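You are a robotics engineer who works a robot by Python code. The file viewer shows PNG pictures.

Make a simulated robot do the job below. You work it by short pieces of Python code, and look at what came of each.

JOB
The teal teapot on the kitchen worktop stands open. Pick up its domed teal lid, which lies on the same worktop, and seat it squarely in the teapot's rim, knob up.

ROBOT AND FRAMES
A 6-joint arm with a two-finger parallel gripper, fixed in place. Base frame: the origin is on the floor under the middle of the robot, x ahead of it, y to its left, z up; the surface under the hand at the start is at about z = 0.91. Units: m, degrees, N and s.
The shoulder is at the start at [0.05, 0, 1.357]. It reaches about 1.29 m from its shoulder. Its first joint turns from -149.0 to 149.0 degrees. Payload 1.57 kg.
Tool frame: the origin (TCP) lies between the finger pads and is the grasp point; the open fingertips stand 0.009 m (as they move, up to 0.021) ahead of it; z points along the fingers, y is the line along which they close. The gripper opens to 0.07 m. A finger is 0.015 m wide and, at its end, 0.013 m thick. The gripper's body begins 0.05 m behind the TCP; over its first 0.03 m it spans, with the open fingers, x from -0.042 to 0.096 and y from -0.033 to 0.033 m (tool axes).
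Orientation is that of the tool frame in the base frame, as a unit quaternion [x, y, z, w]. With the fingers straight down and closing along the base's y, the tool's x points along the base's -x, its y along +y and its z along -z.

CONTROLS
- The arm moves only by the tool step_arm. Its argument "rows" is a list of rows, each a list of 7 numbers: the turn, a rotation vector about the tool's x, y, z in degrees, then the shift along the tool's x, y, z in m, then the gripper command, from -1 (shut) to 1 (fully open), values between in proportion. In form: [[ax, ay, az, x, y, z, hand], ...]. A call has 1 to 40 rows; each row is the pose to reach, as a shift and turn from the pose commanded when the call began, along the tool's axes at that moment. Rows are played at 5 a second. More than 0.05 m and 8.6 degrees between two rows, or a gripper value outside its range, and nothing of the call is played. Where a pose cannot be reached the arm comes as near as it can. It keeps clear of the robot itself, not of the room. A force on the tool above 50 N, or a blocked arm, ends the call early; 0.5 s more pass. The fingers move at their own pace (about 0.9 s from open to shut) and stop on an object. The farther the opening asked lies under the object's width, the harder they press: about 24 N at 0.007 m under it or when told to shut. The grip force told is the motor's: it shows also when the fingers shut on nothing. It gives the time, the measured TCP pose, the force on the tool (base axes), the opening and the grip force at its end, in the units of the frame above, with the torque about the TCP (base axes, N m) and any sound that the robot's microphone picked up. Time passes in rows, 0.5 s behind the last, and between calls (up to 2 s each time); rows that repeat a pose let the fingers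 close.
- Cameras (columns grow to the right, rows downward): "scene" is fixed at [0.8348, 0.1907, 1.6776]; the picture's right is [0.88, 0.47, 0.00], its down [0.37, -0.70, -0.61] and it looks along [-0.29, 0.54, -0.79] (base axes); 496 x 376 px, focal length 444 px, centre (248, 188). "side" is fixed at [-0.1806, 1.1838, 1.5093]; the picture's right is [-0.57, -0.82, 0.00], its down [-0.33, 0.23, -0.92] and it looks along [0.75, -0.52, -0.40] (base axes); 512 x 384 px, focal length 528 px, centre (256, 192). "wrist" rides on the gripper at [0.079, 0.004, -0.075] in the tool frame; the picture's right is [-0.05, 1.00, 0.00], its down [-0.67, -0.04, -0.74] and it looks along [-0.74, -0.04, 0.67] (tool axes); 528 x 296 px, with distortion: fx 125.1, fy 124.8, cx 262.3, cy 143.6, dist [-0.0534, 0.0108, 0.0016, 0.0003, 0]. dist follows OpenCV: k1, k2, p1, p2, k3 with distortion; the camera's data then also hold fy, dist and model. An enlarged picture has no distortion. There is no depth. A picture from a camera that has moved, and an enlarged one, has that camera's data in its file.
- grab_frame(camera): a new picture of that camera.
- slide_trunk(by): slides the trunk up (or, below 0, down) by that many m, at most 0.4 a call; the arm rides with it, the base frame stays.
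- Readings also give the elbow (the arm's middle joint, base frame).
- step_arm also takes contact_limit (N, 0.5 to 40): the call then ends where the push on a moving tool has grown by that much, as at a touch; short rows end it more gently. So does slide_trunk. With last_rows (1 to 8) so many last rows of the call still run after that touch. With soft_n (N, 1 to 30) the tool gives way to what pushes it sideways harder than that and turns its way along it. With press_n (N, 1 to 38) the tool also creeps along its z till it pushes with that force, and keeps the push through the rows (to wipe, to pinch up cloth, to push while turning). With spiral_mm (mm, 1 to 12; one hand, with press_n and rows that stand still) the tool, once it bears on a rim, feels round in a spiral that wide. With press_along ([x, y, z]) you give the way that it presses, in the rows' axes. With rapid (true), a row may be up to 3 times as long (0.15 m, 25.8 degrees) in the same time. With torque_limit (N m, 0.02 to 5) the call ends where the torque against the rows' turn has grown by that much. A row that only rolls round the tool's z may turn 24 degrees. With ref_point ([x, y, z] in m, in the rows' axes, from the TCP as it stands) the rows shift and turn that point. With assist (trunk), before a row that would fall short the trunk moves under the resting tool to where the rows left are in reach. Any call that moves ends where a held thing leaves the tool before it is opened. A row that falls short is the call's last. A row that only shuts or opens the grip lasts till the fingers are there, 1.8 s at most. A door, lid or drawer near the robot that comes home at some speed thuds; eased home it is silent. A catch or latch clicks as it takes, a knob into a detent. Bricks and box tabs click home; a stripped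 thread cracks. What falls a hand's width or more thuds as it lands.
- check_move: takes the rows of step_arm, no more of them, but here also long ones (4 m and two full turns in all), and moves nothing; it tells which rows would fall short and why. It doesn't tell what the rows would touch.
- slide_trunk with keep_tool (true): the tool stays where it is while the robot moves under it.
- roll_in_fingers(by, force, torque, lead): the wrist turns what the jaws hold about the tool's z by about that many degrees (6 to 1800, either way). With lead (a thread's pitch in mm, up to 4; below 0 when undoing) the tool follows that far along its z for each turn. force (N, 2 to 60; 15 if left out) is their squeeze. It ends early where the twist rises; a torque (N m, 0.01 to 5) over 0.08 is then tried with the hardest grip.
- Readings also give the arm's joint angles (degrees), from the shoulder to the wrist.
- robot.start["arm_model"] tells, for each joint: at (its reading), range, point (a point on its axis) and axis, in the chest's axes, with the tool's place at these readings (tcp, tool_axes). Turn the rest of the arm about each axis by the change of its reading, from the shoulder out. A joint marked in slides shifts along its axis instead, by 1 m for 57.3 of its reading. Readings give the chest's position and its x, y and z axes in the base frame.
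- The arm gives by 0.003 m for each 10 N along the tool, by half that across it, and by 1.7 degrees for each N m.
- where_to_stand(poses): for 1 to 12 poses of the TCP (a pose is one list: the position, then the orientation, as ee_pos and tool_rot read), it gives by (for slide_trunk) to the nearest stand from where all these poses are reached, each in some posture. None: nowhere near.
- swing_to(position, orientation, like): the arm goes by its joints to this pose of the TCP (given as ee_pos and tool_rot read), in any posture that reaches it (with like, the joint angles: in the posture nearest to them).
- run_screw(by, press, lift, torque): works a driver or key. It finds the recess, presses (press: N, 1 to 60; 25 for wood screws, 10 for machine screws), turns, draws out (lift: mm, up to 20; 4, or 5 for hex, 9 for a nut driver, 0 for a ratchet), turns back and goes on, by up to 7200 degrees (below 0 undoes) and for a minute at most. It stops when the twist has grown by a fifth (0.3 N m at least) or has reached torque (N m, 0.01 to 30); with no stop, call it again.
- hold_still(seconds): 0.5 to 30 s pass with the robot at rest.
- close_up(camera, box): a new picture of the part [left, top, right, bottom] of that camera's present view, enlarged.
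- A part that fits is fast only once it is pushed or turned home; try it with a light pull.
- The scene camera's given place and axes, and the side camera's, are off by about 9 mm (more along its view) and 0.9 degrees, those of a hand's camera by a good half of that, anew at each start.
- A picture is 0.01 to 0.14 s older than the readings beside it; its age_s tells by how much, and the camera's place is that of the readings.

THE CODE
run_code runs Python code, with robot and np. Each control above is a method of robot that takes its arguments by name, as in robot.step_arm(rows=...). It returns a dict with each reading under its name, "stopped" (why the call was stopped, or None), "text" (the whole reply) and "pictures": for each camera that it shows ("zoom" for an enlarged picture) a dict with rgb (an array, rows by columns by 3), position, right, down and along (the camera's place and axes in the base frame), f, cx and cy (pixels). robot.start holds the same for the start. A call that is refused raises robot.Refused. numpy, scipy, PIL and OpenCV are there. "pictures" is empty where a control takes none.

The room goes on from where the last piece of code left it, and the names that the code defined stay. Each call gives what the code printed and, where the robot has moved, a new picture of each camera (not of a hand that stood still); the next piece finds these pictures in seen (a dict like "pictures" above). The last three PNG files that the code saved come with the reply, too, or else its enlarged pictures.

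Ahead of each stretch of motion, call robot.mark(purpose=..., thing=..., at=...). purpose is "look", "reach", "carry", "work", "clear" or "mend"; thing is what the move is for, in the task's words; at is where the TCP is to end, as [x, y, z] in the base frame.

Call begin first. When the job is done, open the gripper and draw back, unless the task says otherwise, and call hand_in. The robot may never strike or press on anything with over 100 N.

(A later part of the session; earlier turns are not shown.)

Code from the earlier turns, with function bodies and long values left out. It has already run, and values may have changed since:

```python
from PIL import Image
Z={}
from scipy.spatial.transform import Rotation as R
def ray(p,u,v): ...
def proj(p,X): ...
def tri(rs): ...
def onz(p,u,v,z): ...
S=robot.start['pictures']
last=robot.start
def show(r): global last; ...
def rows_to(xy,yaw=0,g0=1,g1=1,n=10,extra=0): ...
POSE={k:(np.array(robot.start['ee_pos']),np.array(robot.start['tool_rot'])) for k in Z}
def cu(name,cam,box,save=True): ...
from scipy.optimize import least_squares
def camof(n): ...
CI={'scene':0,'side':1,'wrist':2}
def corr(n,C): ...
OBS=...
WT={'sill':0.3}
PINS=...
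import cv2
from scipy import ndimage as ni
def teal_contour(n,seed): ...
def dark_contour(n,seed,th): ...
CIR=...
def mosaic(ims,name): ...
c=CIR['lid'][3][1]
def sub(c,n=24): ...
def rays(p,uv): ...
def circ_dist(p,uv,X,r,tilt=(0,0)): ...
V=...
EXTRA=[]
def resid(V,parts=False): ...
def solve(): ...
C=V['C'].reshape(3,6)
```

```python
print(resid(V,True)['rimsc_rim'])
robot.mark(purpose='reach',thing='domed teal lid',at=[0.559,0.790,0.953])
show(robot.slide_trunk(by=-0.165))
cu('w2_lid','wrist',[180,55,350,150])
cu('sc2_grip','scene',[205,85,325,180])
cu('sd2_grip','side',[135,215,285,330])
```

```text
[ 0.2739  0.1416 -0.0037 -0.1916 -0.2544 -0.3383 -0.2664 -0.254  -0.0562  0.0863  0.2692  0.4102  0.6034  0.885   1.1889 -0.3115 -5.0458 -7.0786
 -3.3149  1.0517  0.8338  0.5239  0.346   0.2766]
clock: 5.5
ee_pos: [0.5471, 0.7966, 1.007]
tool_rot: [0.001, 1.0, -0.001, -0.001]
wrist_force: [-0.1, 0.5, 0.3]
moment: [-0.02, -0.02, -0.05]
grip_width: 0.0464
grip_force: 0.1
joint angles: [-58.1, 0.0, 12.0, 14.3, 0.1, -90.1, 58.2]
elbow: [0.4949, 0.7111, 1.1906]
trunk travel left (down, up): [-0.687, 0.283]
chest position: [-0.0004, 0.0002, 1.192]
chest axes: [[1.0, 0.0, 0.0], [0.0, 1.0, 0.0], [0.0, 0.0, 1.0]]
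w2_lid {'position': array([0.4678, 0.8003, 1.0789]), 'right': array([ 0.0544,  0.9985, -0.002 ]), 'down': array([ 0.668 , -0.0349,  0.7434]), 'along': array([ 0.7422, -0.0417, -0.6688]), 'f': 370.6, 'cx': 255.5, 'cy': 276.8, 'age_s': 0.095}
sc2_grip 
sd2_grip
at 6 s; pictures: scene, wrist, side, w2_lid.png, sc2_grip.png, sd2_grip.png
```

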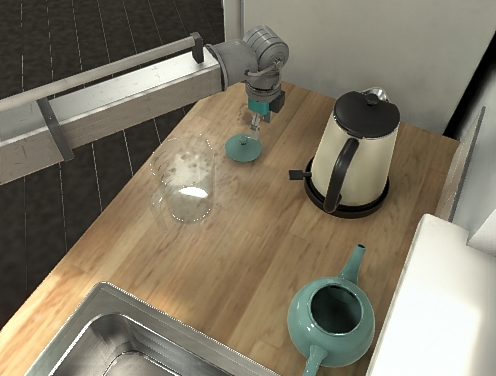

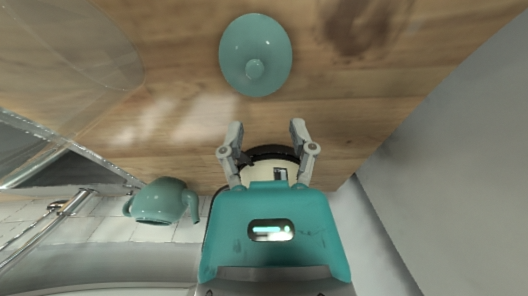

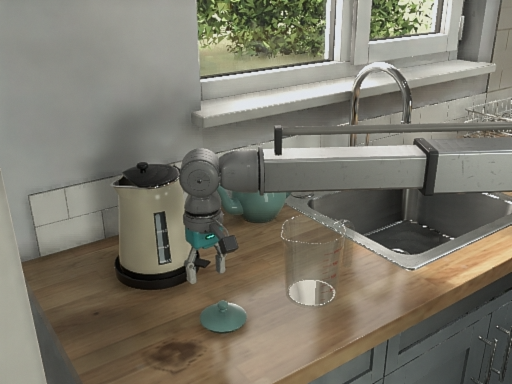

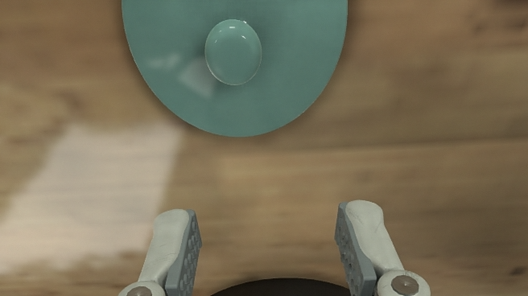

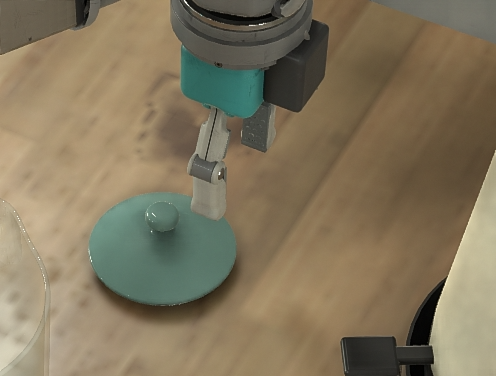

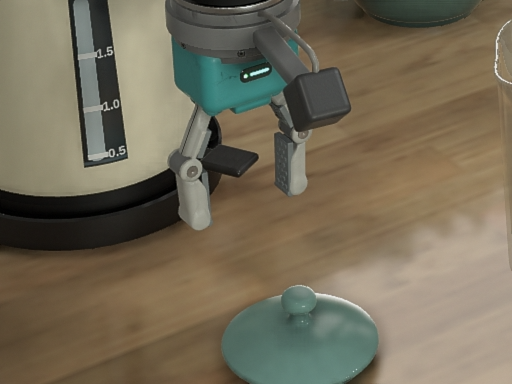

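```python
cu('w2_lidb','wrist',[170,5,340,101])
cu('sc2_lid','scene',[205,110,295,178])
cu('sd2_lid','side',[175,250,295,340])
cu('w2_pot','wrist',[110,170,220,232],save=False)
C=V['C'].reshape(3,6)
print(tri([ray(corr('w2_lid',C),233,52),ray(corr('sc2_grip',C),162,216),ray(corr('sd2_grip',C),298,300)]))
```

```text
w2_lidb {'position': array([0.4678, 0.8003, 1.0789]), 'right': array([ 0.0544,  0.9985, -0.002 ]), 'down': array([ 0.668 , -0.0349,  0.7434]), 'along': array([ 0.7422, -0.0417, -0.6688]), 'f': 348.2, 'cx': 286.4, 'cy': 416.0, 'age_s': 0.095}
sc2_lid 
sd2_lid 
w2_pot {'position': array([0.4678, 0.8003, 1.0789]), 'right': array([ 0.0544,  0.9985, -0.002 ]), 'down': array([ 0.668 , -0.0349,  0.7434]), 'along': array([ 0.7422, -0.0417, -0.6688]), 'f': 548.6, 'cx': 714.2, 'cy': -116.8, 'age_s': 0.095}
(array([0.5063, 0.788 , 0.9372]), [0.0008, 0.0005, 0.0007])
at 6 s; pictures: w2_lidb.png, sc2_lid.png, sd2_lid.png
```

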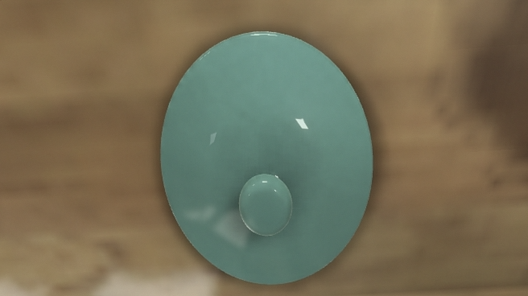

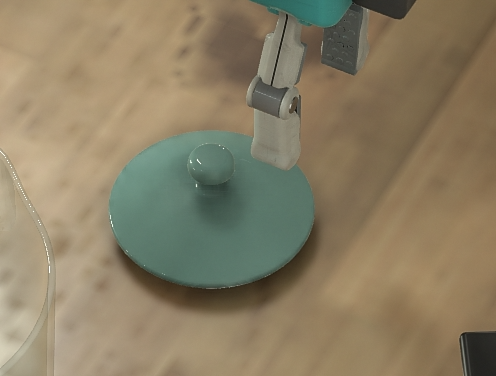

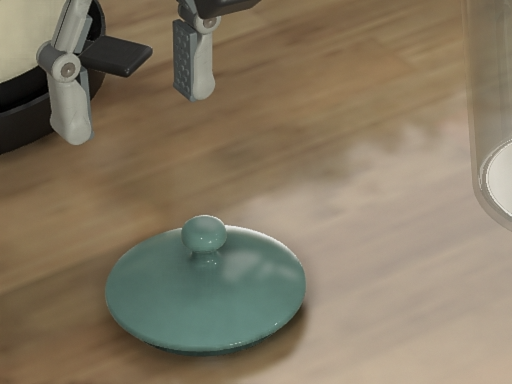

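```python
c=CIR['rim'][0][1]; hull=cv2.convexHull(c.astype(np.float32))
d=np.array([cv2.pointPolygonTest(hull,(float(u),float(v)),True) for u,v in c]); print((d>1.5).sum(),len(c))
CIR['rim'][0]=('sc_rim',c[(d<1.0)])
OBS['knob2']=[('w2_lidb',265.3,205.3),('sc2_lid',211,163.5),('sd2_lid',204,233.5)]
V['knob2']=np.array([.5063,.788,.9372]);V['lid2']=np.array([.5063,.788])
c1=teal_contour('w2_lidb',(266,120));c2=teal_contour('sc2_lid',(210,240));c2=c2[~((c2[:,0]>240)&(c2[:,1]<180))]
c3=teal_contour('sd2_lid',(200,310));c3=c3[((c3[:,0]<128)|(c3[:,0]>285))&(c3[:,1]>258)]
L2=[('w2_lidb',c1),('sc2_lid',c2),('sd2_lid',c3)]
PINS+= [('sd2_lid',1,1,1,68,69),('sd2_lid',1,1,-1,210,22),('sc2_lid',1,-1,-1,294,104)]
def ex2(V,G,pres,out):
    x=V['lid']
    for n,c in L2: out['lid2'+n]=(circ_dist(G(n),sub(c),np.r_[V['lid2'],x[2]],x[3])-x[4])/0.0015
    out['ax2']=(V['knob2']-np.r_[V['lid2'],V['knob'][2]])/0.0003
EXTRA[:]=[ex2]
solve()
C=V['C'].reshape(3,6)
print('jug spout',tri([ray(corr('sd_jug',C),140,130),ray(corr('sc1_jug',C),286,34)]))
# finger tips in tool frame
def ontoolplane(n,u,v,ax,val):
    e,q=POSE[n];Ri=R.from_quat(q).inv();o,d=ray(corr(n,C),u,v);o=Ri.apply(o-e);d=Ri.apply(d);return o+d*(val-o[ax])/d[ax]
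print('open tips',ontoolplane('sd_grip',241,324,1,-.0348),ontoolplane('sd_grip',264,332,1,-.0348))
print('now tips',ontoolplane('sd2_lid',173,88,1,-.0232),ontoolplane('sd2_lid',190,101,1,-.0232),ontoolplane('sc2_lid',322,66,1,.0232),ontoolplane('sc2_lid',355,74,1,.0232))
print('pad top',ontoolplane('sd2_lid',173,21,1,-.0232))
p=corr('sd2_lid',C)
for dz in (0.008,0,-.007,-.012,-.015,-.027,-.035): print(dz,proj(p,V['knob2']+[0,0,dz]))
print('knob dia',46/p['f']*((V['knob2']-p['position'])@p['along']))
```

```text
145 894
C [[-0.0044 -0.0035 -0.006  -0.026   0.0081  0.0057]
 [-0.0014  0.0097 -0.0073  0.0092 -0.0003  0.0106]
 [-0.0036 -0.0001 -0.0034  0.0045  0.0046  0.0053]] 
knob [0.5597 0.7894 0.9386] [0.0007 0.0005 0.0032]
spout [0.8333 0.6028 1.0178] [0.0009 0.0008 0.0034]
sill [0.894  0.5936 1.1718] [0.0022 0.0026 0.0043]
lid [0.5597 0.7893 0.9118 0.0416 0.0015] [0.0007 0.0004 0.0032 0.0008 0.0007]
rim [0.8346 0.479  1.0181 0.0432 0.0044] [0.0009 0.0007 0.0033 0.0007 0.0005]
a [0.0093] [0.0006]
pin0 [ 0.0456 -0.0237] [0.0004 0.0032]
pin1 [ 0.0343 -0.0145] [0.0003 0.0032]
knob2 [0.5071 0.7877 0.9386] [0.0006 0.0004 0.0032]
lid2 [0.5072 0.7877] [0.0006 0.0004]
{'prior': 1.0, 'knobsc_lid': 0.37, 'knobsd_lid': 0.29, 'knobw_lid': 0.22, 'knobw1_lid': 0.68, 'spoutsd_pot': 0.32, 'spoutsc_sill': 0.12, 'spoutw1_pot': 0.27, 'sillsd_sill': 0.37, 'sillsc_sill': 0.25, 'knob2w2_lidb': 0.29, 'knob2sc2_lid': 0.23, 'knob2sd2_lid': 0.12, 'pinw_fing-1': 1.08, 'pinw_fing1': 0.96, 'pinsd_grip1': 0.67, 'pinsd_grip-1': 0.44, 'pinsc_grip-1': 0.31, 'pinw1_fing-1': 1.18, 'pinw1_fing1': 0.86, 'pinsd1_grip1': 0.75, 'pinsd1_grip-1': 0.69, 'pinsc1_grip-1': 0.11, 'pinsc1_grip1': 0.23, 'pinsd2_lid1': 0.93, 'pinsd2_lid-1': 1.56, 'pinsc2_lid-1': 0.16, 'lidsc_lid': 0.14, 'lidw1_lid': 0.24, 'lidsd_lid':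 0.14, 'lidw_lid': 0.27, 'rimsc_rim': 0.08, 'rimsd_pot': 0.24, 'rimw_pot': 0.32, 'rimw1_pot': 0.25, 't': 0.49, 'ax': 0.27, 'lid2w2_lidb': 0.2, 'lid2sc2_lid': 0.2, 'lid2sd2_lid': 0.18, 'ax2': 0.18}
jug spout (array([0.4802, 0.6716, 1.0521]), [0.0027, 0.0027])
open tips [-0.0062 -0.0348  0.0124] [ 0.0076 -0.0348  0.0124]
now tips [-0.0066 -0.0232  0.0247] [ 0.0078 -0.0232  0.024 ] [0.0066 0.0232 0.0246] [-0.008   0.0232  0.0221]
pad top [-0.0037 -0.0232 -0.0103]
0.008 [203.4448 218.1294]
0 [204.0953 233.8677]
-0.007 [204.661  247.5545]
-0.012 [205.0631 257.2829]
-0.015 [205.3036 263.1009]
-0.027 [206.2597 286.2317]
-0.035 [206.8919 301.5277]
knob dia 0.019601580023619957
at 6 s; pictures: none, as the robot has not moved
```

```python
PK={}  # picture -> pose index
PL=[]
def reindex():
    for n,(e,q) in POSE.items():
        for i,P in enumerate(PL):
            if np.allclose(P['e'],e,atol=1e-6): PK[n]=i;break
        else:
            PL.append({'e':e,'q':q});PK[n]=len(PL)-1
        if camof(n)=='wrist':
            p=Z[n];A=np.stack([p['right'],p['down'],p['along']],1);U,_,Vt=np.linalg.svd(A)
            PL[PK[n]]['A']=U@Vt;PL[PK[n]]['c']=np.array(p['position'])
    for i,P in enumerate(PL):
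        if 'P%d'%i not in V: V['P%d'%i]=np.r_[P['e'],0,0,0]
reindex()
Am=R.from_matrix([R.from_quat(P['q']).inv().as_matrix()@P['A'] for P in PL]).mean().as_matrix()
tm=np.array([0.079,0.004,-0.075])
for P in PL: print(R.from_quat(P['q']).inv().apply(P['c']-P['e']))
def tpose(V,i):
    x=V['P%d'%i];return x[:3],R.from_rotvec(x[3:]).as_matrix()@PL[i]['A']@Am.T
def cam(n,V):
    C=V['C'].reshape(3,6)
    if camof(n)!='wrist': return corr(n,C)
    e,Rm=tpose(V,PK[n]);c=C[2];q=dict(Z[n])
    q['position']=e+Rm@(tm+Am@c[:3]);q['right'],q['down'],q['along']=(Rm@Am@R.from_rotvec(c[3:]).as_matrix()).T
    return q
def resid(V,parts=False):
    C=V['C'].reshape(3,6);out={}
    sg=np.array([[.006,.006,.01,.01,.01,.01]]*2+[[.003,.003,.005,.006,.006,.006]])
    out['prior']=(C/sg).ravel()
    for i,P in enumerate(PL):
        e,Rm=tpose(V,i)
        out['P%d'%i]=np.r_[(e-P['e'])/.0008,(e+Rm@tm-P['c'])/.0008,V['P%d'%i][3:]/.0015]
    cache={}
    def G(n):
        if n not in cache: cache[n]=cam(n,V)
        return cache[n]
    def pres(n,u,v,X):
        p=G(n);o,d=ray(p,u,v);e=(X-o)-d*((X-o)@d);return e/(0.0002+0.0004*np.linalg.norm(X-o))
    for k,L in OBS.items():
        for n,u,v in L: out[k+n]=pres(n,u,v,V[k])*WT.get(k,1)
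    for n,s,sx,sy,u,v in PINS:
        e,Rm=tpose(V,PK[n]);b,c=V['pin%d'%s]
        out['pin%s%d'%(n,sy)]=pres(n,u,v,e+Rm@np.array([sx*V['a'][0],sy*b,c]))
    for k,L in CIR.items():
        x=V[k];sgn=1 if k=='lid' else -1
        for n,c in L: out[k+n]=(circ_dist(G(n),sub(c),x[:3],x[3])-sgn*x[4])/0.001
    out['t']=np.array([(V['lid'][4]-.0015)/.001,(V['rim'][4]-.003)/.002])
    out['ax']=(V['knob'][:2]-V['lid'][:2])/0.0003
    for f in EXTRA: f(V,G,pres,out)
    return out if parts else np.concatenate(list(out.values()))
PINS+=[('w2_lid',1,1,1,404,286)]
solve()
def ontoolplane(n,u,v,ax,val):
    e,Rm=tpose(V,PK[n]);o,d=ray(cam(n,V),u,v);o=Rm.T@(o-e);d=Rm.T@d;return o+d*(val-o[ax])/d[ax]
print('open tips',ontoolplane('sd_grip',241,324,1,-.0348),ontoolplane('sd_grip',264,332,1,-.0348),ontoolplane('w_fing',364,58,0,.0075))
print('now tips',ontoolplane('sd2_lid',173,88,1,-.0232),ontoolplane('sd2_lid',190,101,1,-.0232),ontoolplane('sc2_lid',322,66,1,.0232),ontoolplane('sc2_lid',355,74,1,.0232),ontoolplane('w2_lid',340,203,0,.0075))
print('pivots',ontoolplane('w1_fing',358,269,0,.012),ontoolplane('w1_fing',163,275,0,.012),ontoolplane('sd1_grip',200,163,0,.012))
```

```text
[ 0.0789  0.004  -0.0734]
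[ 0.0803  0.0028 -0.0741]
[ 0.0795  0.0034 -0.0717]
C [[-0.0048 -0.0022 -0.0054 -0.0238  0.0079  0.0054]
 [-0.      0.0081 -0.0061  0.0082 -0.0012  0.011 ]
 [-0.0042 -0.0002 -0.0034  0.0068  0.0041  0.006 ]] 
knob [0.5593 0.789  0.9399] [0.0008 0.0006 0.0033]
spout [0.8324 0.6026 1.0183] [0.001  0.0008 0.0034]
sill [0.8933 0.5933 1.1719] [0.0018 0.0021 0.004 ]
lid [0.5594 0.7889 0.913  0.0413 0.0017] [0.0008 0.0006 0.0033 0.0007 0.0007]
rim [0.8338 0.4789 1.0185 0.0433 0.0045] [0.001  0.0009 0.0034 0.0005 0.0004]
a [0.0091] [0.0005]
pin0 [ 0.0459 -0.0245] [0.0003 0.0031]
pin1 [ 0.034  -0.0161] [0.0002 0.0031]
knob2 [0.5064 0.7876 0.9399] [0.0008 0.0006 0.0033]
lid2 [0.5065 0.7877] [0.0008 0.0006]
P0 [0.5985 0.4378 1.17   0.0008 0.0003 0.0003] [0.0005 0.0006 0.0006 0.0013 0.0013 0.0012]
P1 [ 0.5466  0.7964  1.1701 -0.0004 -0.0005 -0.    ] [0.0005 0.0005 0.0005 0.0012 0.0013 0.0013]
P2 [ 0.5465  0.7967  1.0049  0.0005 -0.0003 -0.0001] [0.0005 0.0005 0.0006 0.0015 0.0015 0.0015]
{'prior': 0.97, 'P0': 0.56, 'P1': 0.76, 'P2': 1.06, 'knobsc_lid': 0.45, 'knobsd_lid': 0.21, 'knobw_lid': 0.45, 'knobw1_lid': 0.18, 'spoutsd_pot': 0.16, 'spoutsc_sill': 0.11, 'spoutw1_pot': 0.16, 'sillsd_sill': 0.56, 'sillsc_sill': 0.36, 'knob2w2_lidb': 0.24, 'knob2sc2_lid': 0.09, 'knob2sd2_lid': 0.17, 'pinw_fing-1': 0.26, 'pinw_fing1': 0.19, 'pinsd_grip1': 0.21, 'pinsd_grip-1': 0.34, 'pinsc_grip-1': 0.16, 'pinw1_fing-1': 0.1, 'pinw1_fing1': 0.28, 'pinsd1_grip1': 0.07, 'pinsd1_grip-1': 0.28, 'pinsc1_grip-1': 0.2, 'pinsc1_grip1': 0.15, 'pinsd2_lid1': 0.16, 'pinsd2_lid-1': 0.76, 'pinsc2_lid-1': 0.34, 'pinw2_lid1': 0.11, 'lidsc_lid': 0.1, 'lidw1_lid': 0.13, 'lidsd_lid': 0.13, 'lidw_lid': 0.21, 'rimsc_rim': 0.13, 'rimsd_pot': 0.31, 'rimw_pot': 0.48, 'rimw1_pot': 0.39, 't': 0.56, 'ax': 0.29, 'lid2w2_lidb':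 0.12, 'lid2sc2_lid': 0.13, 'lid2sd2_lid': 0.18, 'ax2': 0.2}
open tips [-0.0056 -0.0348  0.0115] [ 0.0082 -0.0348  0.0115] [0.0075 0.0365 0.013 ]
now tips [-0.0061 -0.0232  0.0212] [ 0.0083 -0.0232  0.0205] [0.0067 0.0232 0.0219] [-0.0078  0.0232  0.0195] [0.0075 0.0241 0.0214]
pivots [ 0.012   0.0175 -0.0485] [ 0.012  -0.0172 -0.0485] [ 0.012   0.0207 -0.0498]
at 6 s; pictures: none, as the robot has not moved
```

```python
def rows_by(dxy,yaw=0,g0=1,g1=1,n=10,extra=0):
    Rc=R.from_quat(last['tool_rot'])
    dt=Rc.inv().apply([dxy[0],dxy[1],0]); dt[2]=0
    rows=[]
    for i in range(1,n+1):
        t=i/n; s=t*t*(3-2*t)
        rows.append([0,0,float(yaw*s),*map(float,dt*s),float(g0+(g1-g0)*s)])
    return rows+[rows[-1]]*extra
robot.mark(purpose='reach',thing='domed teal lid',at=[0.5064,0.7876,0.956])
show(robot.step_arm(rows=rows_by(V['knob2'][:2]-V['P2'][:2],g0=.3,g1=.3,n=4)))
cu('w3_lid','wrist',[180,35,360,136])
reindex()
e,Rm=tpose(V,PK['w3_lid']);print(e, proj(cam('w3_lid',V),V['knob2']))
```

```text
clock: 6.8
ee_pos: [0.5049, 0.7883, 1.0057]
tool_rot: [0.001, 1.0, -0.001, -0.001]
wrist_force: [-0.4, -0.4, -1.3]
moment: [0.01, -0.02, 0.0]
grip_width: 0.0464
grip_force: 0.0
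joint angles: [-60.0, 0.0, 11.2, 13.5, 0.1, -90.1, 60.1]
elbow: [0.4582, 0.7033, 1.1922]
joints allow a turn about the tool's z of: [110.0, -230.0]
trunk travel left (down, up): [-0.687, 0.283]
chest position: [-0.0004, 0.0002, 1.192]
chest axes: [[1.0, 0.0, 0.0], [0.0, 1.0, 0.0], [0.0, 0.0, 1.0]]
w3_lid {'position': array([0.427 , 0.7918, 1.0806]), 'right': array([ 0.0526,  0.9986, -0.001 ]), 'down': array([ 0.6679, -0.0344,  0.7434]), 'along': array([ 0.7424, -0.0399, -0.6688]), 'f': 341.6, 'cx': 241.3, 'cy': 316.8, 'age_s': 0.1}
[0.5049 0.7883 1.0057] [247.6598 209.3738]
at 7 s; pictures: scene, wrist, side, w3_lid.png
```

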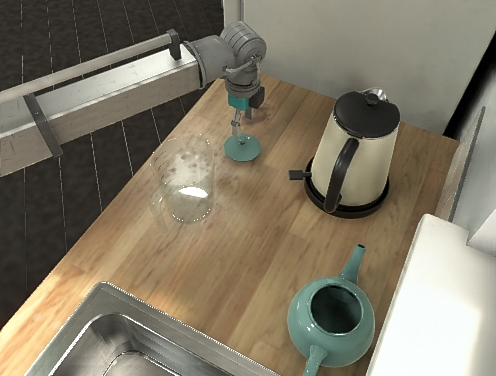

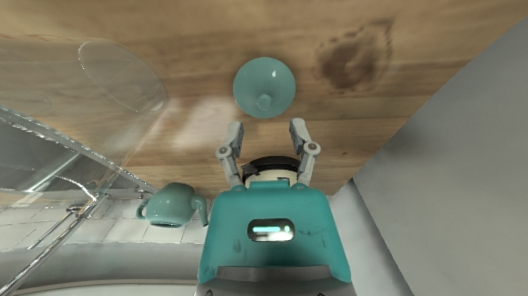

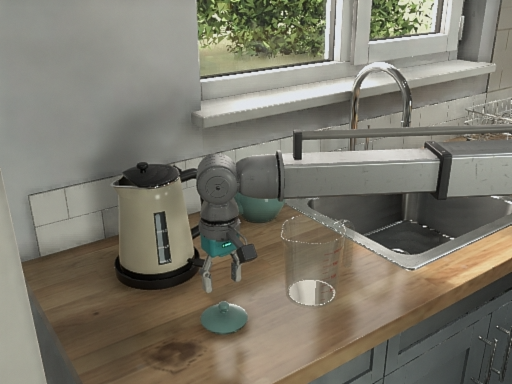

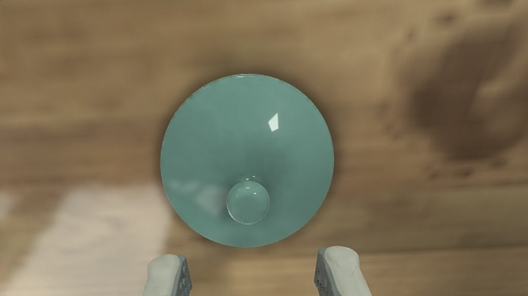

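```python
cu('sc3','scene',[195,100,285,168])
cu('sd3','side',[170,252,286,339])
OBS['knob2'].append(('w3_lid',248.3,202.5));L2.append(('w3_lid',teal_contour('w3_lid',(248,130))))
reindex();solve()
```

```text
sc3 
sd3 
C [[-0.0036 -0.0017 -0.0057 -0.0236  0.0058  0.006 ]
 [ 0.0008  0.0072 -0.0078  0.0064 -0.0017  0.0093]
 [-0.0043 -0.0004 -0.0031  0.0088  0.0045  0.0053]] 
knob [0.5584 0.789  0.939 ] [0.0008 0.0005 0.0032]
spout [0.8321 0.6028 1.017 ] [0.001  0.0008 0.0034]
sill [0.8934 0.5936 1.1706] [0.0018 0.0021 0.004 ]
lid [0.5584 0.7889 0.912  0.0415 0.0016] [0.0008 0.0005 0.0033 0.0007 0.0006]
rim [0.8337 0.4789 1.0171 0.0434 0.0047] [0.001  0.0008 0.0034 0.0005 0.0004]
a [0.0091] [0.0005]
pin0 [ 0.0459 -0.0241] [0.0003 0.0031]
pin1 [ 0.034  -0.0157] [0.0002 0.0031]
knob2 [0.5053 0.7877 0.9389] [0.0008 0.0005 0.0032]
lid2 [0.5054 0.7877] [0.0008 0.0005]
P0 [0.5984 0.4377 1.1699 0.0005 0.0004 0.0003] [0.0005 0.0005 0.0006 0.0012 0.0013 0.0012]
P1 [ 0.5462  0.7965  1.17   -0.0004 -0.0001  0.0001] [0.0005 0.0004 0.0005 0.0012 0.0013 0.0013]
P2 [ 0.5456  0.7968  1.0045  0.0005  0.0002 -0.0001] [0.0005 0.0004 0.0006 0.0014 0.0015 0.0015]
P3 [ 0.5068  0.788   1.0059  0.0002 -0.0008  0.0001] [0.0006 0.0004 0.0005 0.0015 0.0015 0.0015]
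{'prior': 0.95, 'P0': 0.51, 'P1': 0.71, 'P2': 1.35, 'P3': 0.91, 'knobsc_lid': 0.45, 'knobsd_lid': 0.23, 'knobw_lid': 0.47, 'knobw1_lid': 0.13, 'spoutsd_pot': 0.13, 'spoutsc_sill': 0.09, 'spoutw1_pot': 0.13, 'sillsd_sill': 0.56, 'sillsc_sill': 0.35, 'knob2w2_lidb': 0.11, 'knob2sc2_lid': 0.16, 'knob2sd2_lid': 0.33, 'knob2w3_lid': 0.39, 'pinw_fing-1': 0.26, 'pinw_fing1': 0.22, 'pinsd_grip1': 0.22, 'pinsd_grip-1': 0.35, 'pinsc_grip-1': 0.17, 'pinw1_fing-1': 0.18, 'pinw1_fing1': 0.29, 'pinsd1_grip1': 0.12, 'pinsd1_grip-1': 0.3, 'pinsc1_grip-1': 0.18, 'pinsc1_grip1': 0.15, 'pinsd2_lid1': 0.18, 'pinsd2_lid-1': 0.7, 'pinsc2_lid-1': 0.27, 'pinw2_lid1': 0.08, 'lidsc_lid': 0.11, 'lidw1_lid': 0.12, 'lidsd_lid': 0.13, 'lidw_lid': 0.21, 'rimsc_rim': 0.13, 'rimsd_pot': 0.31, 'rimw_pot': 0.49, 'rimw1_pot': 0.42, 't': 0.59, 'ax': 0.23, 'lid2w2_lidb': 0.14, 'lid2sc2_lid': 0.12, 'lid2sd2_lid': 0.21, 'lid2w3_lid': 0.27, 'ax2': 0.15}
at 7 s; pictures: sc3.png, sd3.png
```

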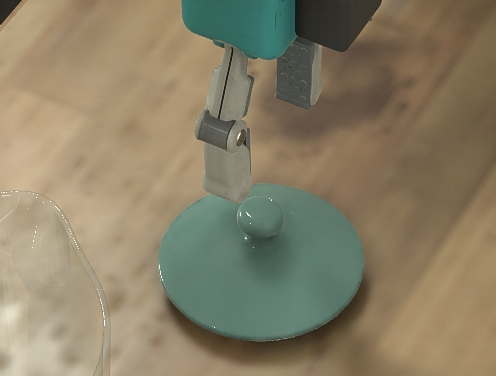

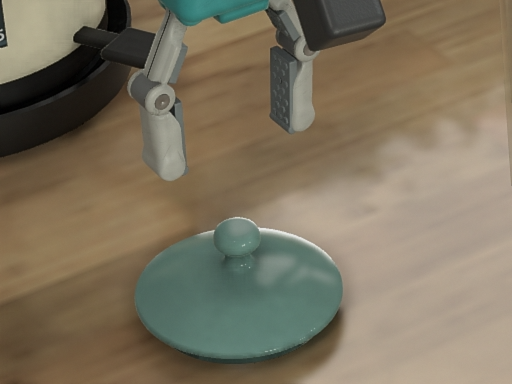

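```python
PINS+=[('sd3',1,1,1,162,101),('sd3',1,1,-1,309,49),('sc3',1,-1,-1,241,138)]
robot.mark(purpose='reach',thing='domed teal lid',at=[0.506,0.788,0.956])
show(robot.slide_trunk(by=-0.05,contact_limit=6))
cu('w4','wrist',[180,70,360,171])
cu('sc4','scene',[195,100,285,168])
cu('sd4','side',[170,252,286,339])
```

```text
clock: 10.5
ee_pos: [0.5065, 0.7881, 0.9537]
tool_rot: [0.001, 1.0, -0.001, -0.001]
wrist_force: [0.5, 1.0, -0.2]
moment: [0.01, 0.0, 0.03]
grip_width: 0.0464
grip_force: 0.0
joint angles: [-59.9, 0.0, 11.2, 13.5, 0.1, -90.1, 60.1]
elbow: [0.4574, 0.7029, 1.142]
trunk travel left (down, up): [-0.637, 0.333]
chest position: [0.0001, 0.0008, 1.1417]
chest axes: [[1.0, 0.0, -0.0001], [0.0, 1.0, -0.0002], [0.0001, 0.0002, 1.0]]
w4 {'position': array([0.4279, 0.7935, 1.0289]), 'right': array([ 0.0565,  0.9984, -0.0018]), 'down': array([ 0.6678, -0.0364,  0.7435]), 'along': array([ 0.7421, -0.0432, -0.6688]), 'f': 350.8, 'cx': 240.6, 'cy': 217.1, 'age_s': 0.116}
sc4 
sd4
at 11 s; pictures: scene, wrist, side, w4.png, sc4.png, sd4.png
```

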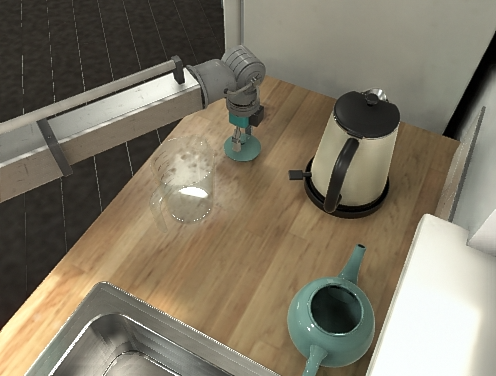

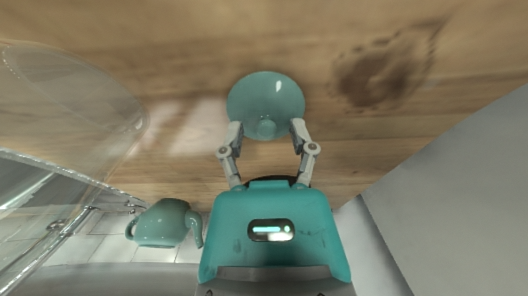

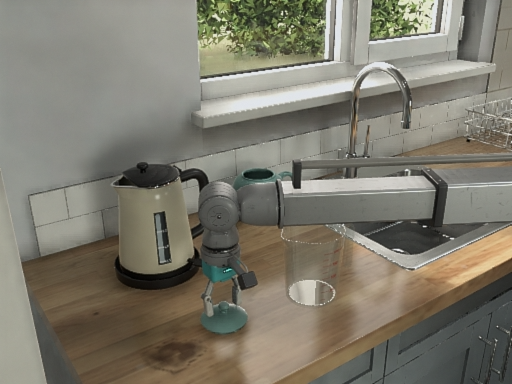

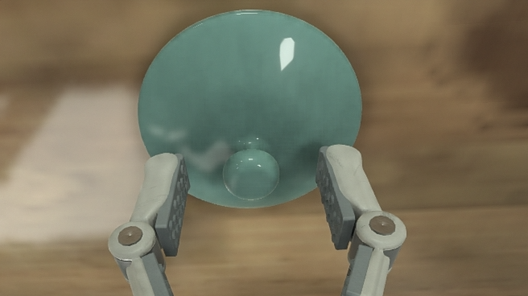

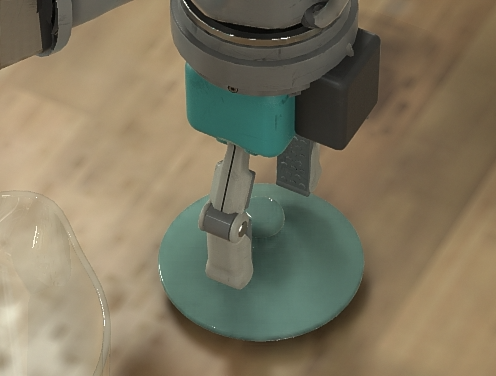

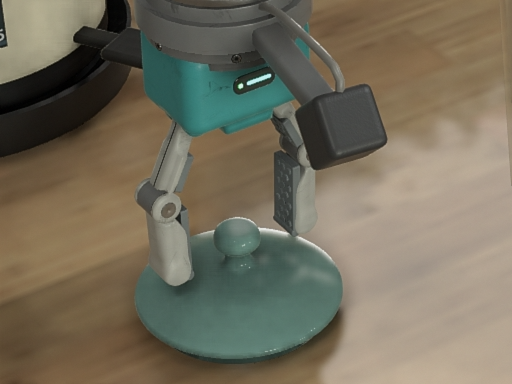

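```python
PINS+=[('sd4',1,1,1,169,210),('sc4',1,-1,-1,243,229),('w4',1,1,-1,130,235.5),('w4',1,1,1,382,225.5)]
OBS['knob2'].append(('w4',251,175))
robot.mark(purpose='reach',thing='domed teal lid',at=[0.506,0.788,0.955])
show(robot.step_arm(rows=[[0,0,0,0,0,0,-1]]*2))
cu('w5','wrist',[180,70,360,171])
cu('sc5','scene',[195,100,285,168])
cu('sd5','side',[170,252,286,339])
```

```text
clock: 11.7
ee_pos: [0.5066, 0.7883, 0.9542]
tool_rot: [0.001, 1.0, 0.0, 0.002]
wrist_force: [0.3, 1.1, 2.9]
mean force: [-0.08, -0.04, 1.12]
moment: [-0.01, -0.01, 0.0]
grip_width: 0.0196
grip_force: 24.2
joint angles: [-60.0, 0.0, 11.2, 13.5, -0.1, -89.8, 60.1]
elbow: [0.4532, 0.7022, 1.1434]
joints allow a turn about the tool's z of: [110.0, -230.0]
trunk travel left (down, up): [-0.637, 0.333]
chest position: [-0.0002, 0.0004, 1.1418]
chest axes: [[1.0, 0.0, 0.0002], [0.0, 1.0, 0.0002], [-0.0002, -0.0002, 1.0]]
w5 {'position': array([0.4275, 0.7922, 1.029 ]), 'right': array([0.0548, 0.9985, 0.0026]), 'down': array([ 0.664 , -0.0384,  0.7467]), 'along': array([ 0.7457, -0.0392, -0.6651]), 'f': 350.8, 'cx': 240.6, 'cy': 217.1, 'age_s': 0.111}
sc5 
sd5
at 12 s; pictures: scene, wrist, side, w5.png, sc5.png, sd5.png
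```

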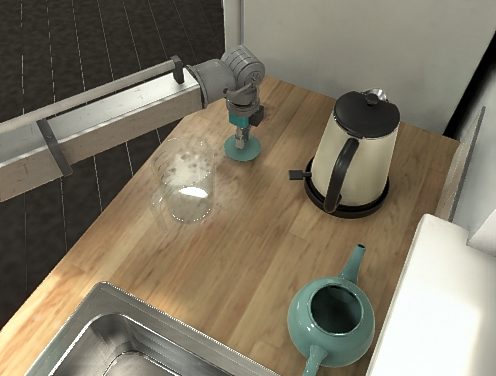

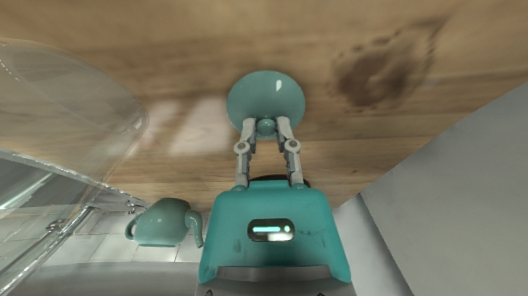

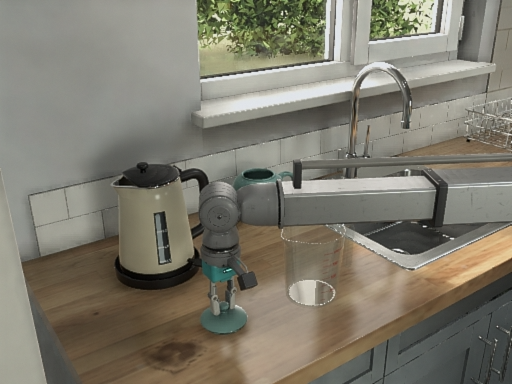

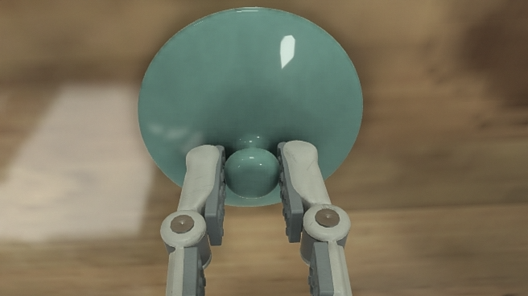

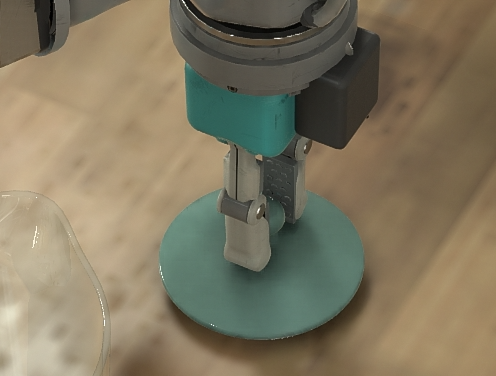

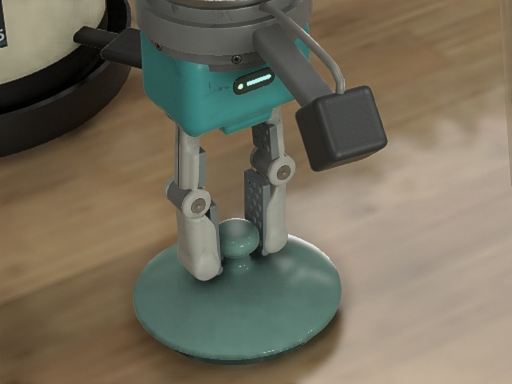

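```python
robot.mark(purpose='carry',thing='domed teal lid',at=[0.835,0.479,1.067])
show(robot.slide_trunk(by=0.15))
cu('w6','wrist',[180,66,360,167])
cu('sc6','scene',[190,50,290,126])
cu('sd6','side',[165,160,281,247])
reindex();solve()
for uv in [(258,376),(300,250),(355,98)]: print('sill edge',onz(cam('sc_sill',V),*uv,1.167))
print('box',ontoolplane('sc1_grip',367,160,2,-0.05),ontoolplane('sc1_grip',403,115,2,-0.05),ontoolplane('sc1_grip',367,160,2,-0.056),ontoolplane('sc1_grip',403,115,2,-0.056))
Z['sc_full']=S['scene'];Z['sd_full']=S['side']
print('kettle handle',tri([ray(cam('sd_full',V),210,215),ray(cam('sc_full',V),332,200)]),tri([ray(cam('sd_full',V),204,178),ray(cam('sc_full',V),343,162)]))
```

```text
clock: 14.0
ee_pos: [0.5075, 0.7884, 1.1033]
tool_rot: [0.001, 1.0, 0.0, 0.001]
wrist_force: [0.4, 0.3, -0.9]
moment: [0.03, -0.01, 0.02]
grip_width: 0.0196
grip_force: 23.7
joint angles: [-59.9, 0.0, 11.2, 13.5, -0.1, -89.9, 60.1]
elbow: [0.4584, 0.7024, 1.2917]
trunk travel left (down, up): [-0.787, 0.183]
chest position: [0.0007, 0.0002, 1.291]
chest axes: [[1.0, 0.0, -0.0001], [0.0, 1.0, -0.0002], [0.0001, 0.0002, 1.0]]
w6 {'position': array([0.4277, 0.7908, 1.1785]), 'right': array([0.0541, 0.9985, 0.0016]), 'down': array([ 0.6632, -0.0371,  0.7476]), 'along': array([ 0.7465, -0.0393, -0.6641]), 'f': 349.9, 'cx': 240.7, 'cy': 228.8, 'age_s': 0.1}
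sc6 
sd6 
C [[-0.0057 -0.0025 -0.0058 -0.025   0.0087  0.0045]
 [-0.0007  0.0063 -0.0071  0.0054 -0.0009  0.0089]
 [-0.0043 -0.0004 -0.0021  0.0093  0.0045  0.0055]] 
knob [0.5591 0.7892 0.938 ] [0.0006 0.0005 0.0031]
spout [0.8325 0.6031 1.0164] [0.0009 0.0008 0.0033]
sill [0.8934 0.5942 1.1701] [0.0018 0.0021 0.0039]
lid [0.5592 0.7891 0.9112 0.0416 0.0015] [0.0006 0.0005 0.0032 0.0007 0.0006]
rim [0.8341 0.4791 1.0164 0.0436 0.0048] [0.0009 0.0008 0.0033 0.0005 0.0004]
a [0.0084] [0.0004]
pin0 [ 0.0459 -0.0234] [0.0003 0.0031]
pin1 [ 0.034  -0.0148] [0.0002 0.0031]
knob2 [0.5057 0.7879 0.9378] [0.0006 0.0004 0.0031]
lid2 [0.5058 0.7878] [0.0006 0.0004]
P0 [0.5985 0.4378 1.1698 0.0005 0.0004 0.0004] [0.0005 0.0005 0.0006 0.0012 0.0013 0.0012]
P1 [ 0.5465  0.7967  1.1702 -0.0003  0.0003 -0.    ] [0.0005 0.0004 0.0004 0.0012 0.0013 0.0012]
P2 [0.5456 0.797  1.0046 0.0005 0.0009 0.0001] [0.0004 0.0004 0.0005 0.0014 0.0015 0.0015]
P3 [ 0.5064  0.7881  1.0051  0.0006 -0.0017 -0.0001] [0.0004 0.0004 0.0004 0.0014 0.0017 0.0015]
P4 [ 0.5065  0.788   0.9543 -0.0003 -0.0003 -0.0002] [0.0005 0.0004 0.0005 0.0015 0.0015 0.0015]
P5 [0.5067 0.7883 0.9542 0.     0.     0.    ] [0.0006 0.0006 0.0006 0.0015 0.0015 0.0015]
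P6 [0.5073 0.7876 1.1036 0.0002 0.     0.0002] [0.0006 0.0007 0.0006 0.0015 0.0015 0.0015]
{'prior': 0.98, 'P0': 0.53, 'P1': 0.69, 'P2': 1.39, 'P3': 0.85, 'P4': 0.55, 'P5': 0.05, 'P6': 0.51, 'knobsc_lid': 0.3, 'knobsd_lid': 0.27, 'knobw_lid': 0.64, 'knobw1_lid': 0.15, 'spoutsd_pot': 0.17, 'spoutsc_sill': 0.02, 'spoutw1_pot': 0.08, 'sillsd_sill': 0.52, 'sillsc_sill': 0.33, 'knob2w2_lidb': 0.64, 'knob2sc2_lid': 0.35, 'knob2sd2_lid': 0.97, 'knob2w3_lid': 0.85, 'knob2w4': 0.66, 'pinw_fing-1': 0.26, 'pinw_fing1': 0.14, 'pinsd_grip1': 0.4, 'pinsd_grip-1': 0.51, 'pinsc_grip-1': 0.27, 'pinw1_fing-1': 0.36, 'pinw1_fing1': 0.41, 'pinsd1_grip1': 0.14, 'pinsd1_grip-1': 0.3, 'pinsc1_grip-1': 0.35, 'pinsc1_grip1': 0.28, 'pinsd2_lid1': 0.54, 'pinsd2_lid-1': 0.37, 'pinsc2_lid-1': 0.78, 'pinw2_lid1': 0.31, 'pinsd31': 0.82, 'pinsd3-1': 1.32, 'pinsc3-1': 0.94, 'pinsd41': 0.96, 'pinsc4-1': 0.71, 'pinw4-1': 0.24, 'pinw41': 0.46, 'lidsc_lid': 0.1, 'lidw1_lid': 0.12, 'lidsd_lid': 0.14, 'lidw_lid': 0.22, 'rimsc_rim': 0.17, 'rimsd_pot': 0.32, 'rimw_pot': 0.52, 'rimw1_pot': 0.42, 't': 0.63, 'ax': 0.23, 'lid2w2_lidb': 0.16, 'lid2sc2_lid': 0.09, 'lid2sd2_lid': 0.35, 'lid2w3_lid': 0.34, 'ax2': 0.44}
sill edge [0.8901 0.3566 1.167 ]
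sill edge [0.8889 0.4451 1.167 ]
sill edge [0.8901 0.579  1.167 ]
box [-0.0377 -0.0054 -0.05  ] [-0.0379  0.0241 -0.05  ] [-0.0409 -0.0132 -0.056 ] [-0.0411  0.0159 -0.056 ]
kettle handle (array([0.7479, 0.6778, 0.9964]), [0.0061, 0.0061]) (array([0.7456, 0.691 , 1.0905]), [0.008, 0.008])
at 14 s; pictures: scene, wrist, side, w6.png, sc6.png, sd6.png
```

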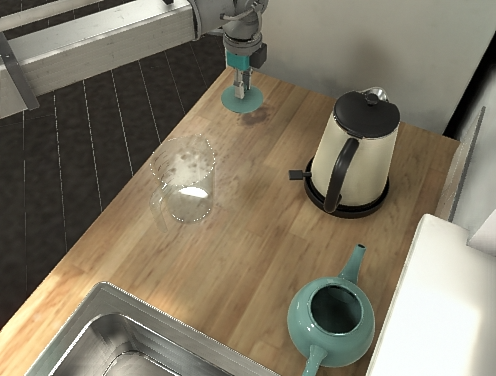

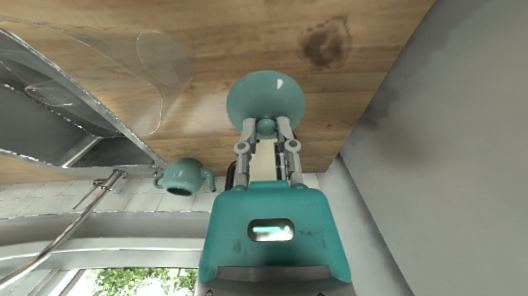

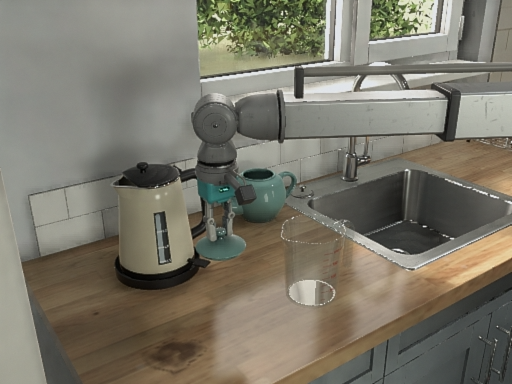

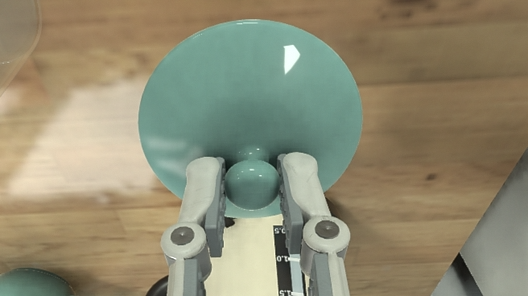

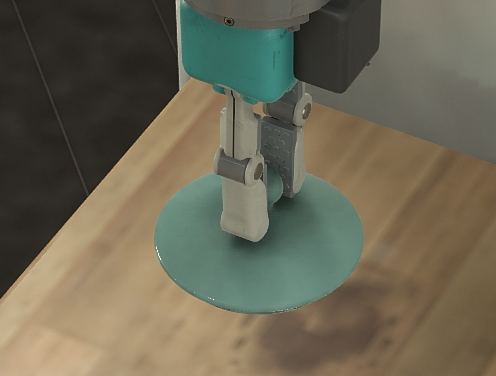

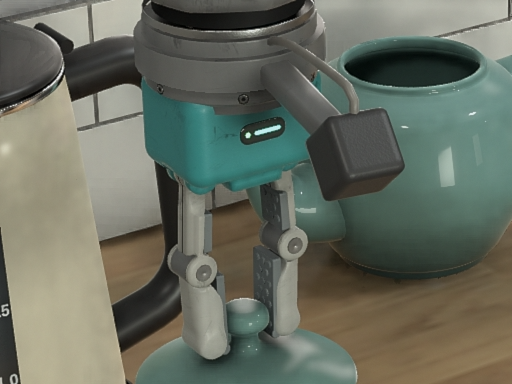

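```python
cu('sd6b','side',[178,212,264,276]);reindex()
def hullpts(c,tol=1.0):
    hull=cv2.convexHull(c.astype(np.float32))
    d=np.array([cv2.pointPolygonTest(hull,(float(u),float(v)),True) for u,v in c]);return c[d<tol]
cw=teal_contour('w6',(250,90));cw=hullpts(cw);cw=cw[(cw[:,1]<185)|((cw[:,0]>232)&(cw[:,0]<275))]
cs=teal_contour('sc6',(260,280));cs=hullpts(cs);cs=cs[(cs[:,1]>185)]
def inhand(Ls,kn):
    def f(x):
        o=[]
        for n,c in Ls:
            e,Rm=tpose(V,PK[n]);o.append((circ_dist(cam(n,V),sub(c,60),e+x[:3],V['lid'][3],x[3:5])-V['lid'][4])/.0005)
        for n,u,v in kn:
            e,Rm=tpose(V,PK[n]);X=e+x[:3]+R.from_rotvec([x[3],x[4],0]).apply([0,0,V['knob'][2]-V['lid'][2]])
            oo,d=ray(cam(n,V),u,v);o.append(((X-oo)-d*((X-oo)@d))/.0002)
        return np.concatenate(o)
    s=least_squares(f,[0,0,-.043,0,0],x_scale=.001,loss='soft_l1');print(s.x[:3],np.degrees(s.x[3:]),np.sqrt((s.fun**2).mean()));return s.x
inhand([('w6',cw)],[])
inhand([('w6',cw)],[('w6',252,184.5)])
inhand([('w6',cw),('sc6',cs)],[('w6',252,184.5)])
inhand([('sc6',cs)],[])
c4=hullpts(teal_contour('w4',(250,90)));c4=c4[(c4[:,1]<140)|((c4[:,0]>195)&(c4[:,0]<312))]
inhand([('w4',c4)],[('w4',251,175)])
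cu('sc6_rim','scene',[296,278,376,338]);reindex()
c=hullpts(dark_contour('sc6_rim',(250,220),75));print(cv2.fitEllipse(c.astype(np.float32)),cv2.fitEllipse(CIR['rim'][0][1].astype(np.float32)))
```

```text
sd6b 
[-0.0019  0.     -0.0431] [-0.2722  0.0699] 0.16463656377720556
[-0.0017  0.     -0.0431] [-0.3515 -0.729 ] 0.19830647143580796
[-0.0027 -0.0001 -0.0411] [-0.3004  0.4674] 0.9184643424651524
[-0.0051  0.0037 -0.0447] [0.8633 0.8746] 0.38716268039018564
[-0.0014 -0.0003 -0.0426] [-0.3507 -0.7386] 0.1610618806033938
sc6_rim 
((247.4028778076172, 198.3209228515625), (284.2069396972656, 325.9438781738281), 123.9558334350586) ((247.41778564453125, 198.31729125976562), (284.2322692871094, 325.9569396972656), 123.92544555664062)
at 14 s; pictures: sd6b.png, sc6_rim.png
```

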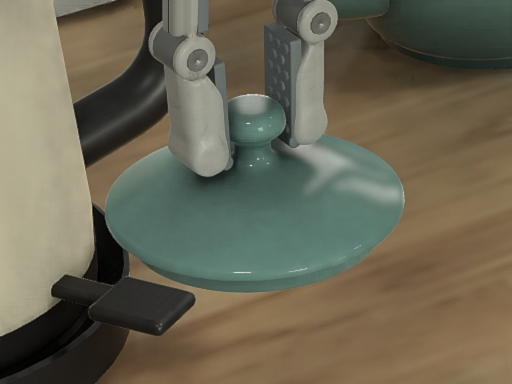

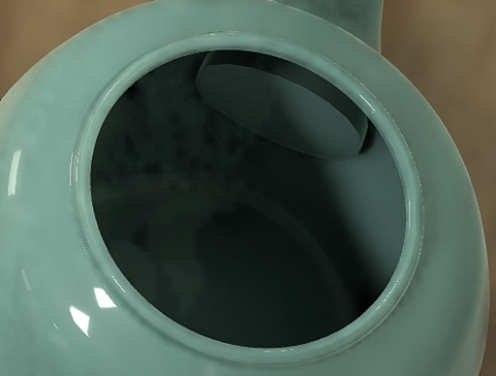

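```python
w=S['wrist'];K=np.array([[w['f'],0,w['cx']],[0,w['fy'],w['cy']],[0,0,1]])
xy=cv2.undistortPoints(np.array([[[97.,161.]]]),K,w['dist'])[0,0]
d=w['along']+w['right']*xy[0]+w['down']*xy[1]
F,_=tri([(w['position'],d/np.linalg.norm(d)),ray(cam('sd_full',V),406,127)])
u=np.array([0.786,0.479]);u/=np.linalg.norm(u);gap=(F[0]-.05)*u[1]-F[1]*u[0]
print('tap outlet',F,'distance from arm line',gap)
D=np.array([0.8355-0.5066,0.4791-0.788]);nrm=np.array([D[1],-D[0]])/np.linalg.norm(D)
Rc=R.from_quat(last['tool_rot']);rows=[];n=22
for i in range(1,n+1):
    t=i/n;s=t**3*(10-15*t+6*t*t)
    p=D*s+nrm*0.02*np.sin(np.pi*s)
    dt=Rc.inv().apply([*p,0]);rows.append([0,0,0,float(dt[0]),float(dt[1]),0,-1])
ck=robot.check_move(rows=rows)['text'];print(nrm,ck)
if gap>0.12 and 'every row' in ck:
    robot.mark(purpose='carry',thing='domed teal lid',at=[0.836,0.479,1.065])
    show(robot.step_arm(rows=rows))
    cu('w7','wrist',[160,25,380,148])
    cu('sc7','scene',[275,245,405,344])
    cu('sd7','side',[212,128,304,197])
```

```text
tap outlet [0.7077 0.0835 1.1047] distance from arm line 0.2709300023608416
[-0.6846 -0.7289] every row is in reach
clock: 18.6
ee_pos: [0.8365, 0.48, 1.1051]
tool_rot: [0.001, 1.0, 0.0, 0.001]
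wrist_force: [0.2, -0.9, 0.3]
moment: [0.03, 0.0, 0.03]
grip_width: 0.0196
grip_force: 24.1
joint angles: [-31.4, 0.0, 11.6, 13.6, 0.0, -89.8, 31.5]
elbow: [0.7479, 0.425, 1.2914]
joints allow a turn about the tool's z of: [140.0, -200.0]
trunk travel left (down, up): [-0.787, 0.183]
chest position: [0.0007, 0.0001, 1.2915]
chest axes: [[1.0, 0.0, -0.0002], [0.0, 1.0, -0.0001], [0.0002, 0.0001, 1.0]]
w7 {'position': array([0.7567, 0.4838, 1.1795]), 'right': array([0.0555, 0.9985, 0.0005]), 'down': array([ 0.664 , -0.0373,  0.7468]), 'along': array([ 0.7457, -0.0412, -0.6651]), 'f': 280.3, 'cx': 245.3, 'cy': 286.3, 'age_s': 0.122}
sc7 
sd7
at 19 s; pictures: scene, wrist, side, w7.png, sc7.png, sd7.png
```

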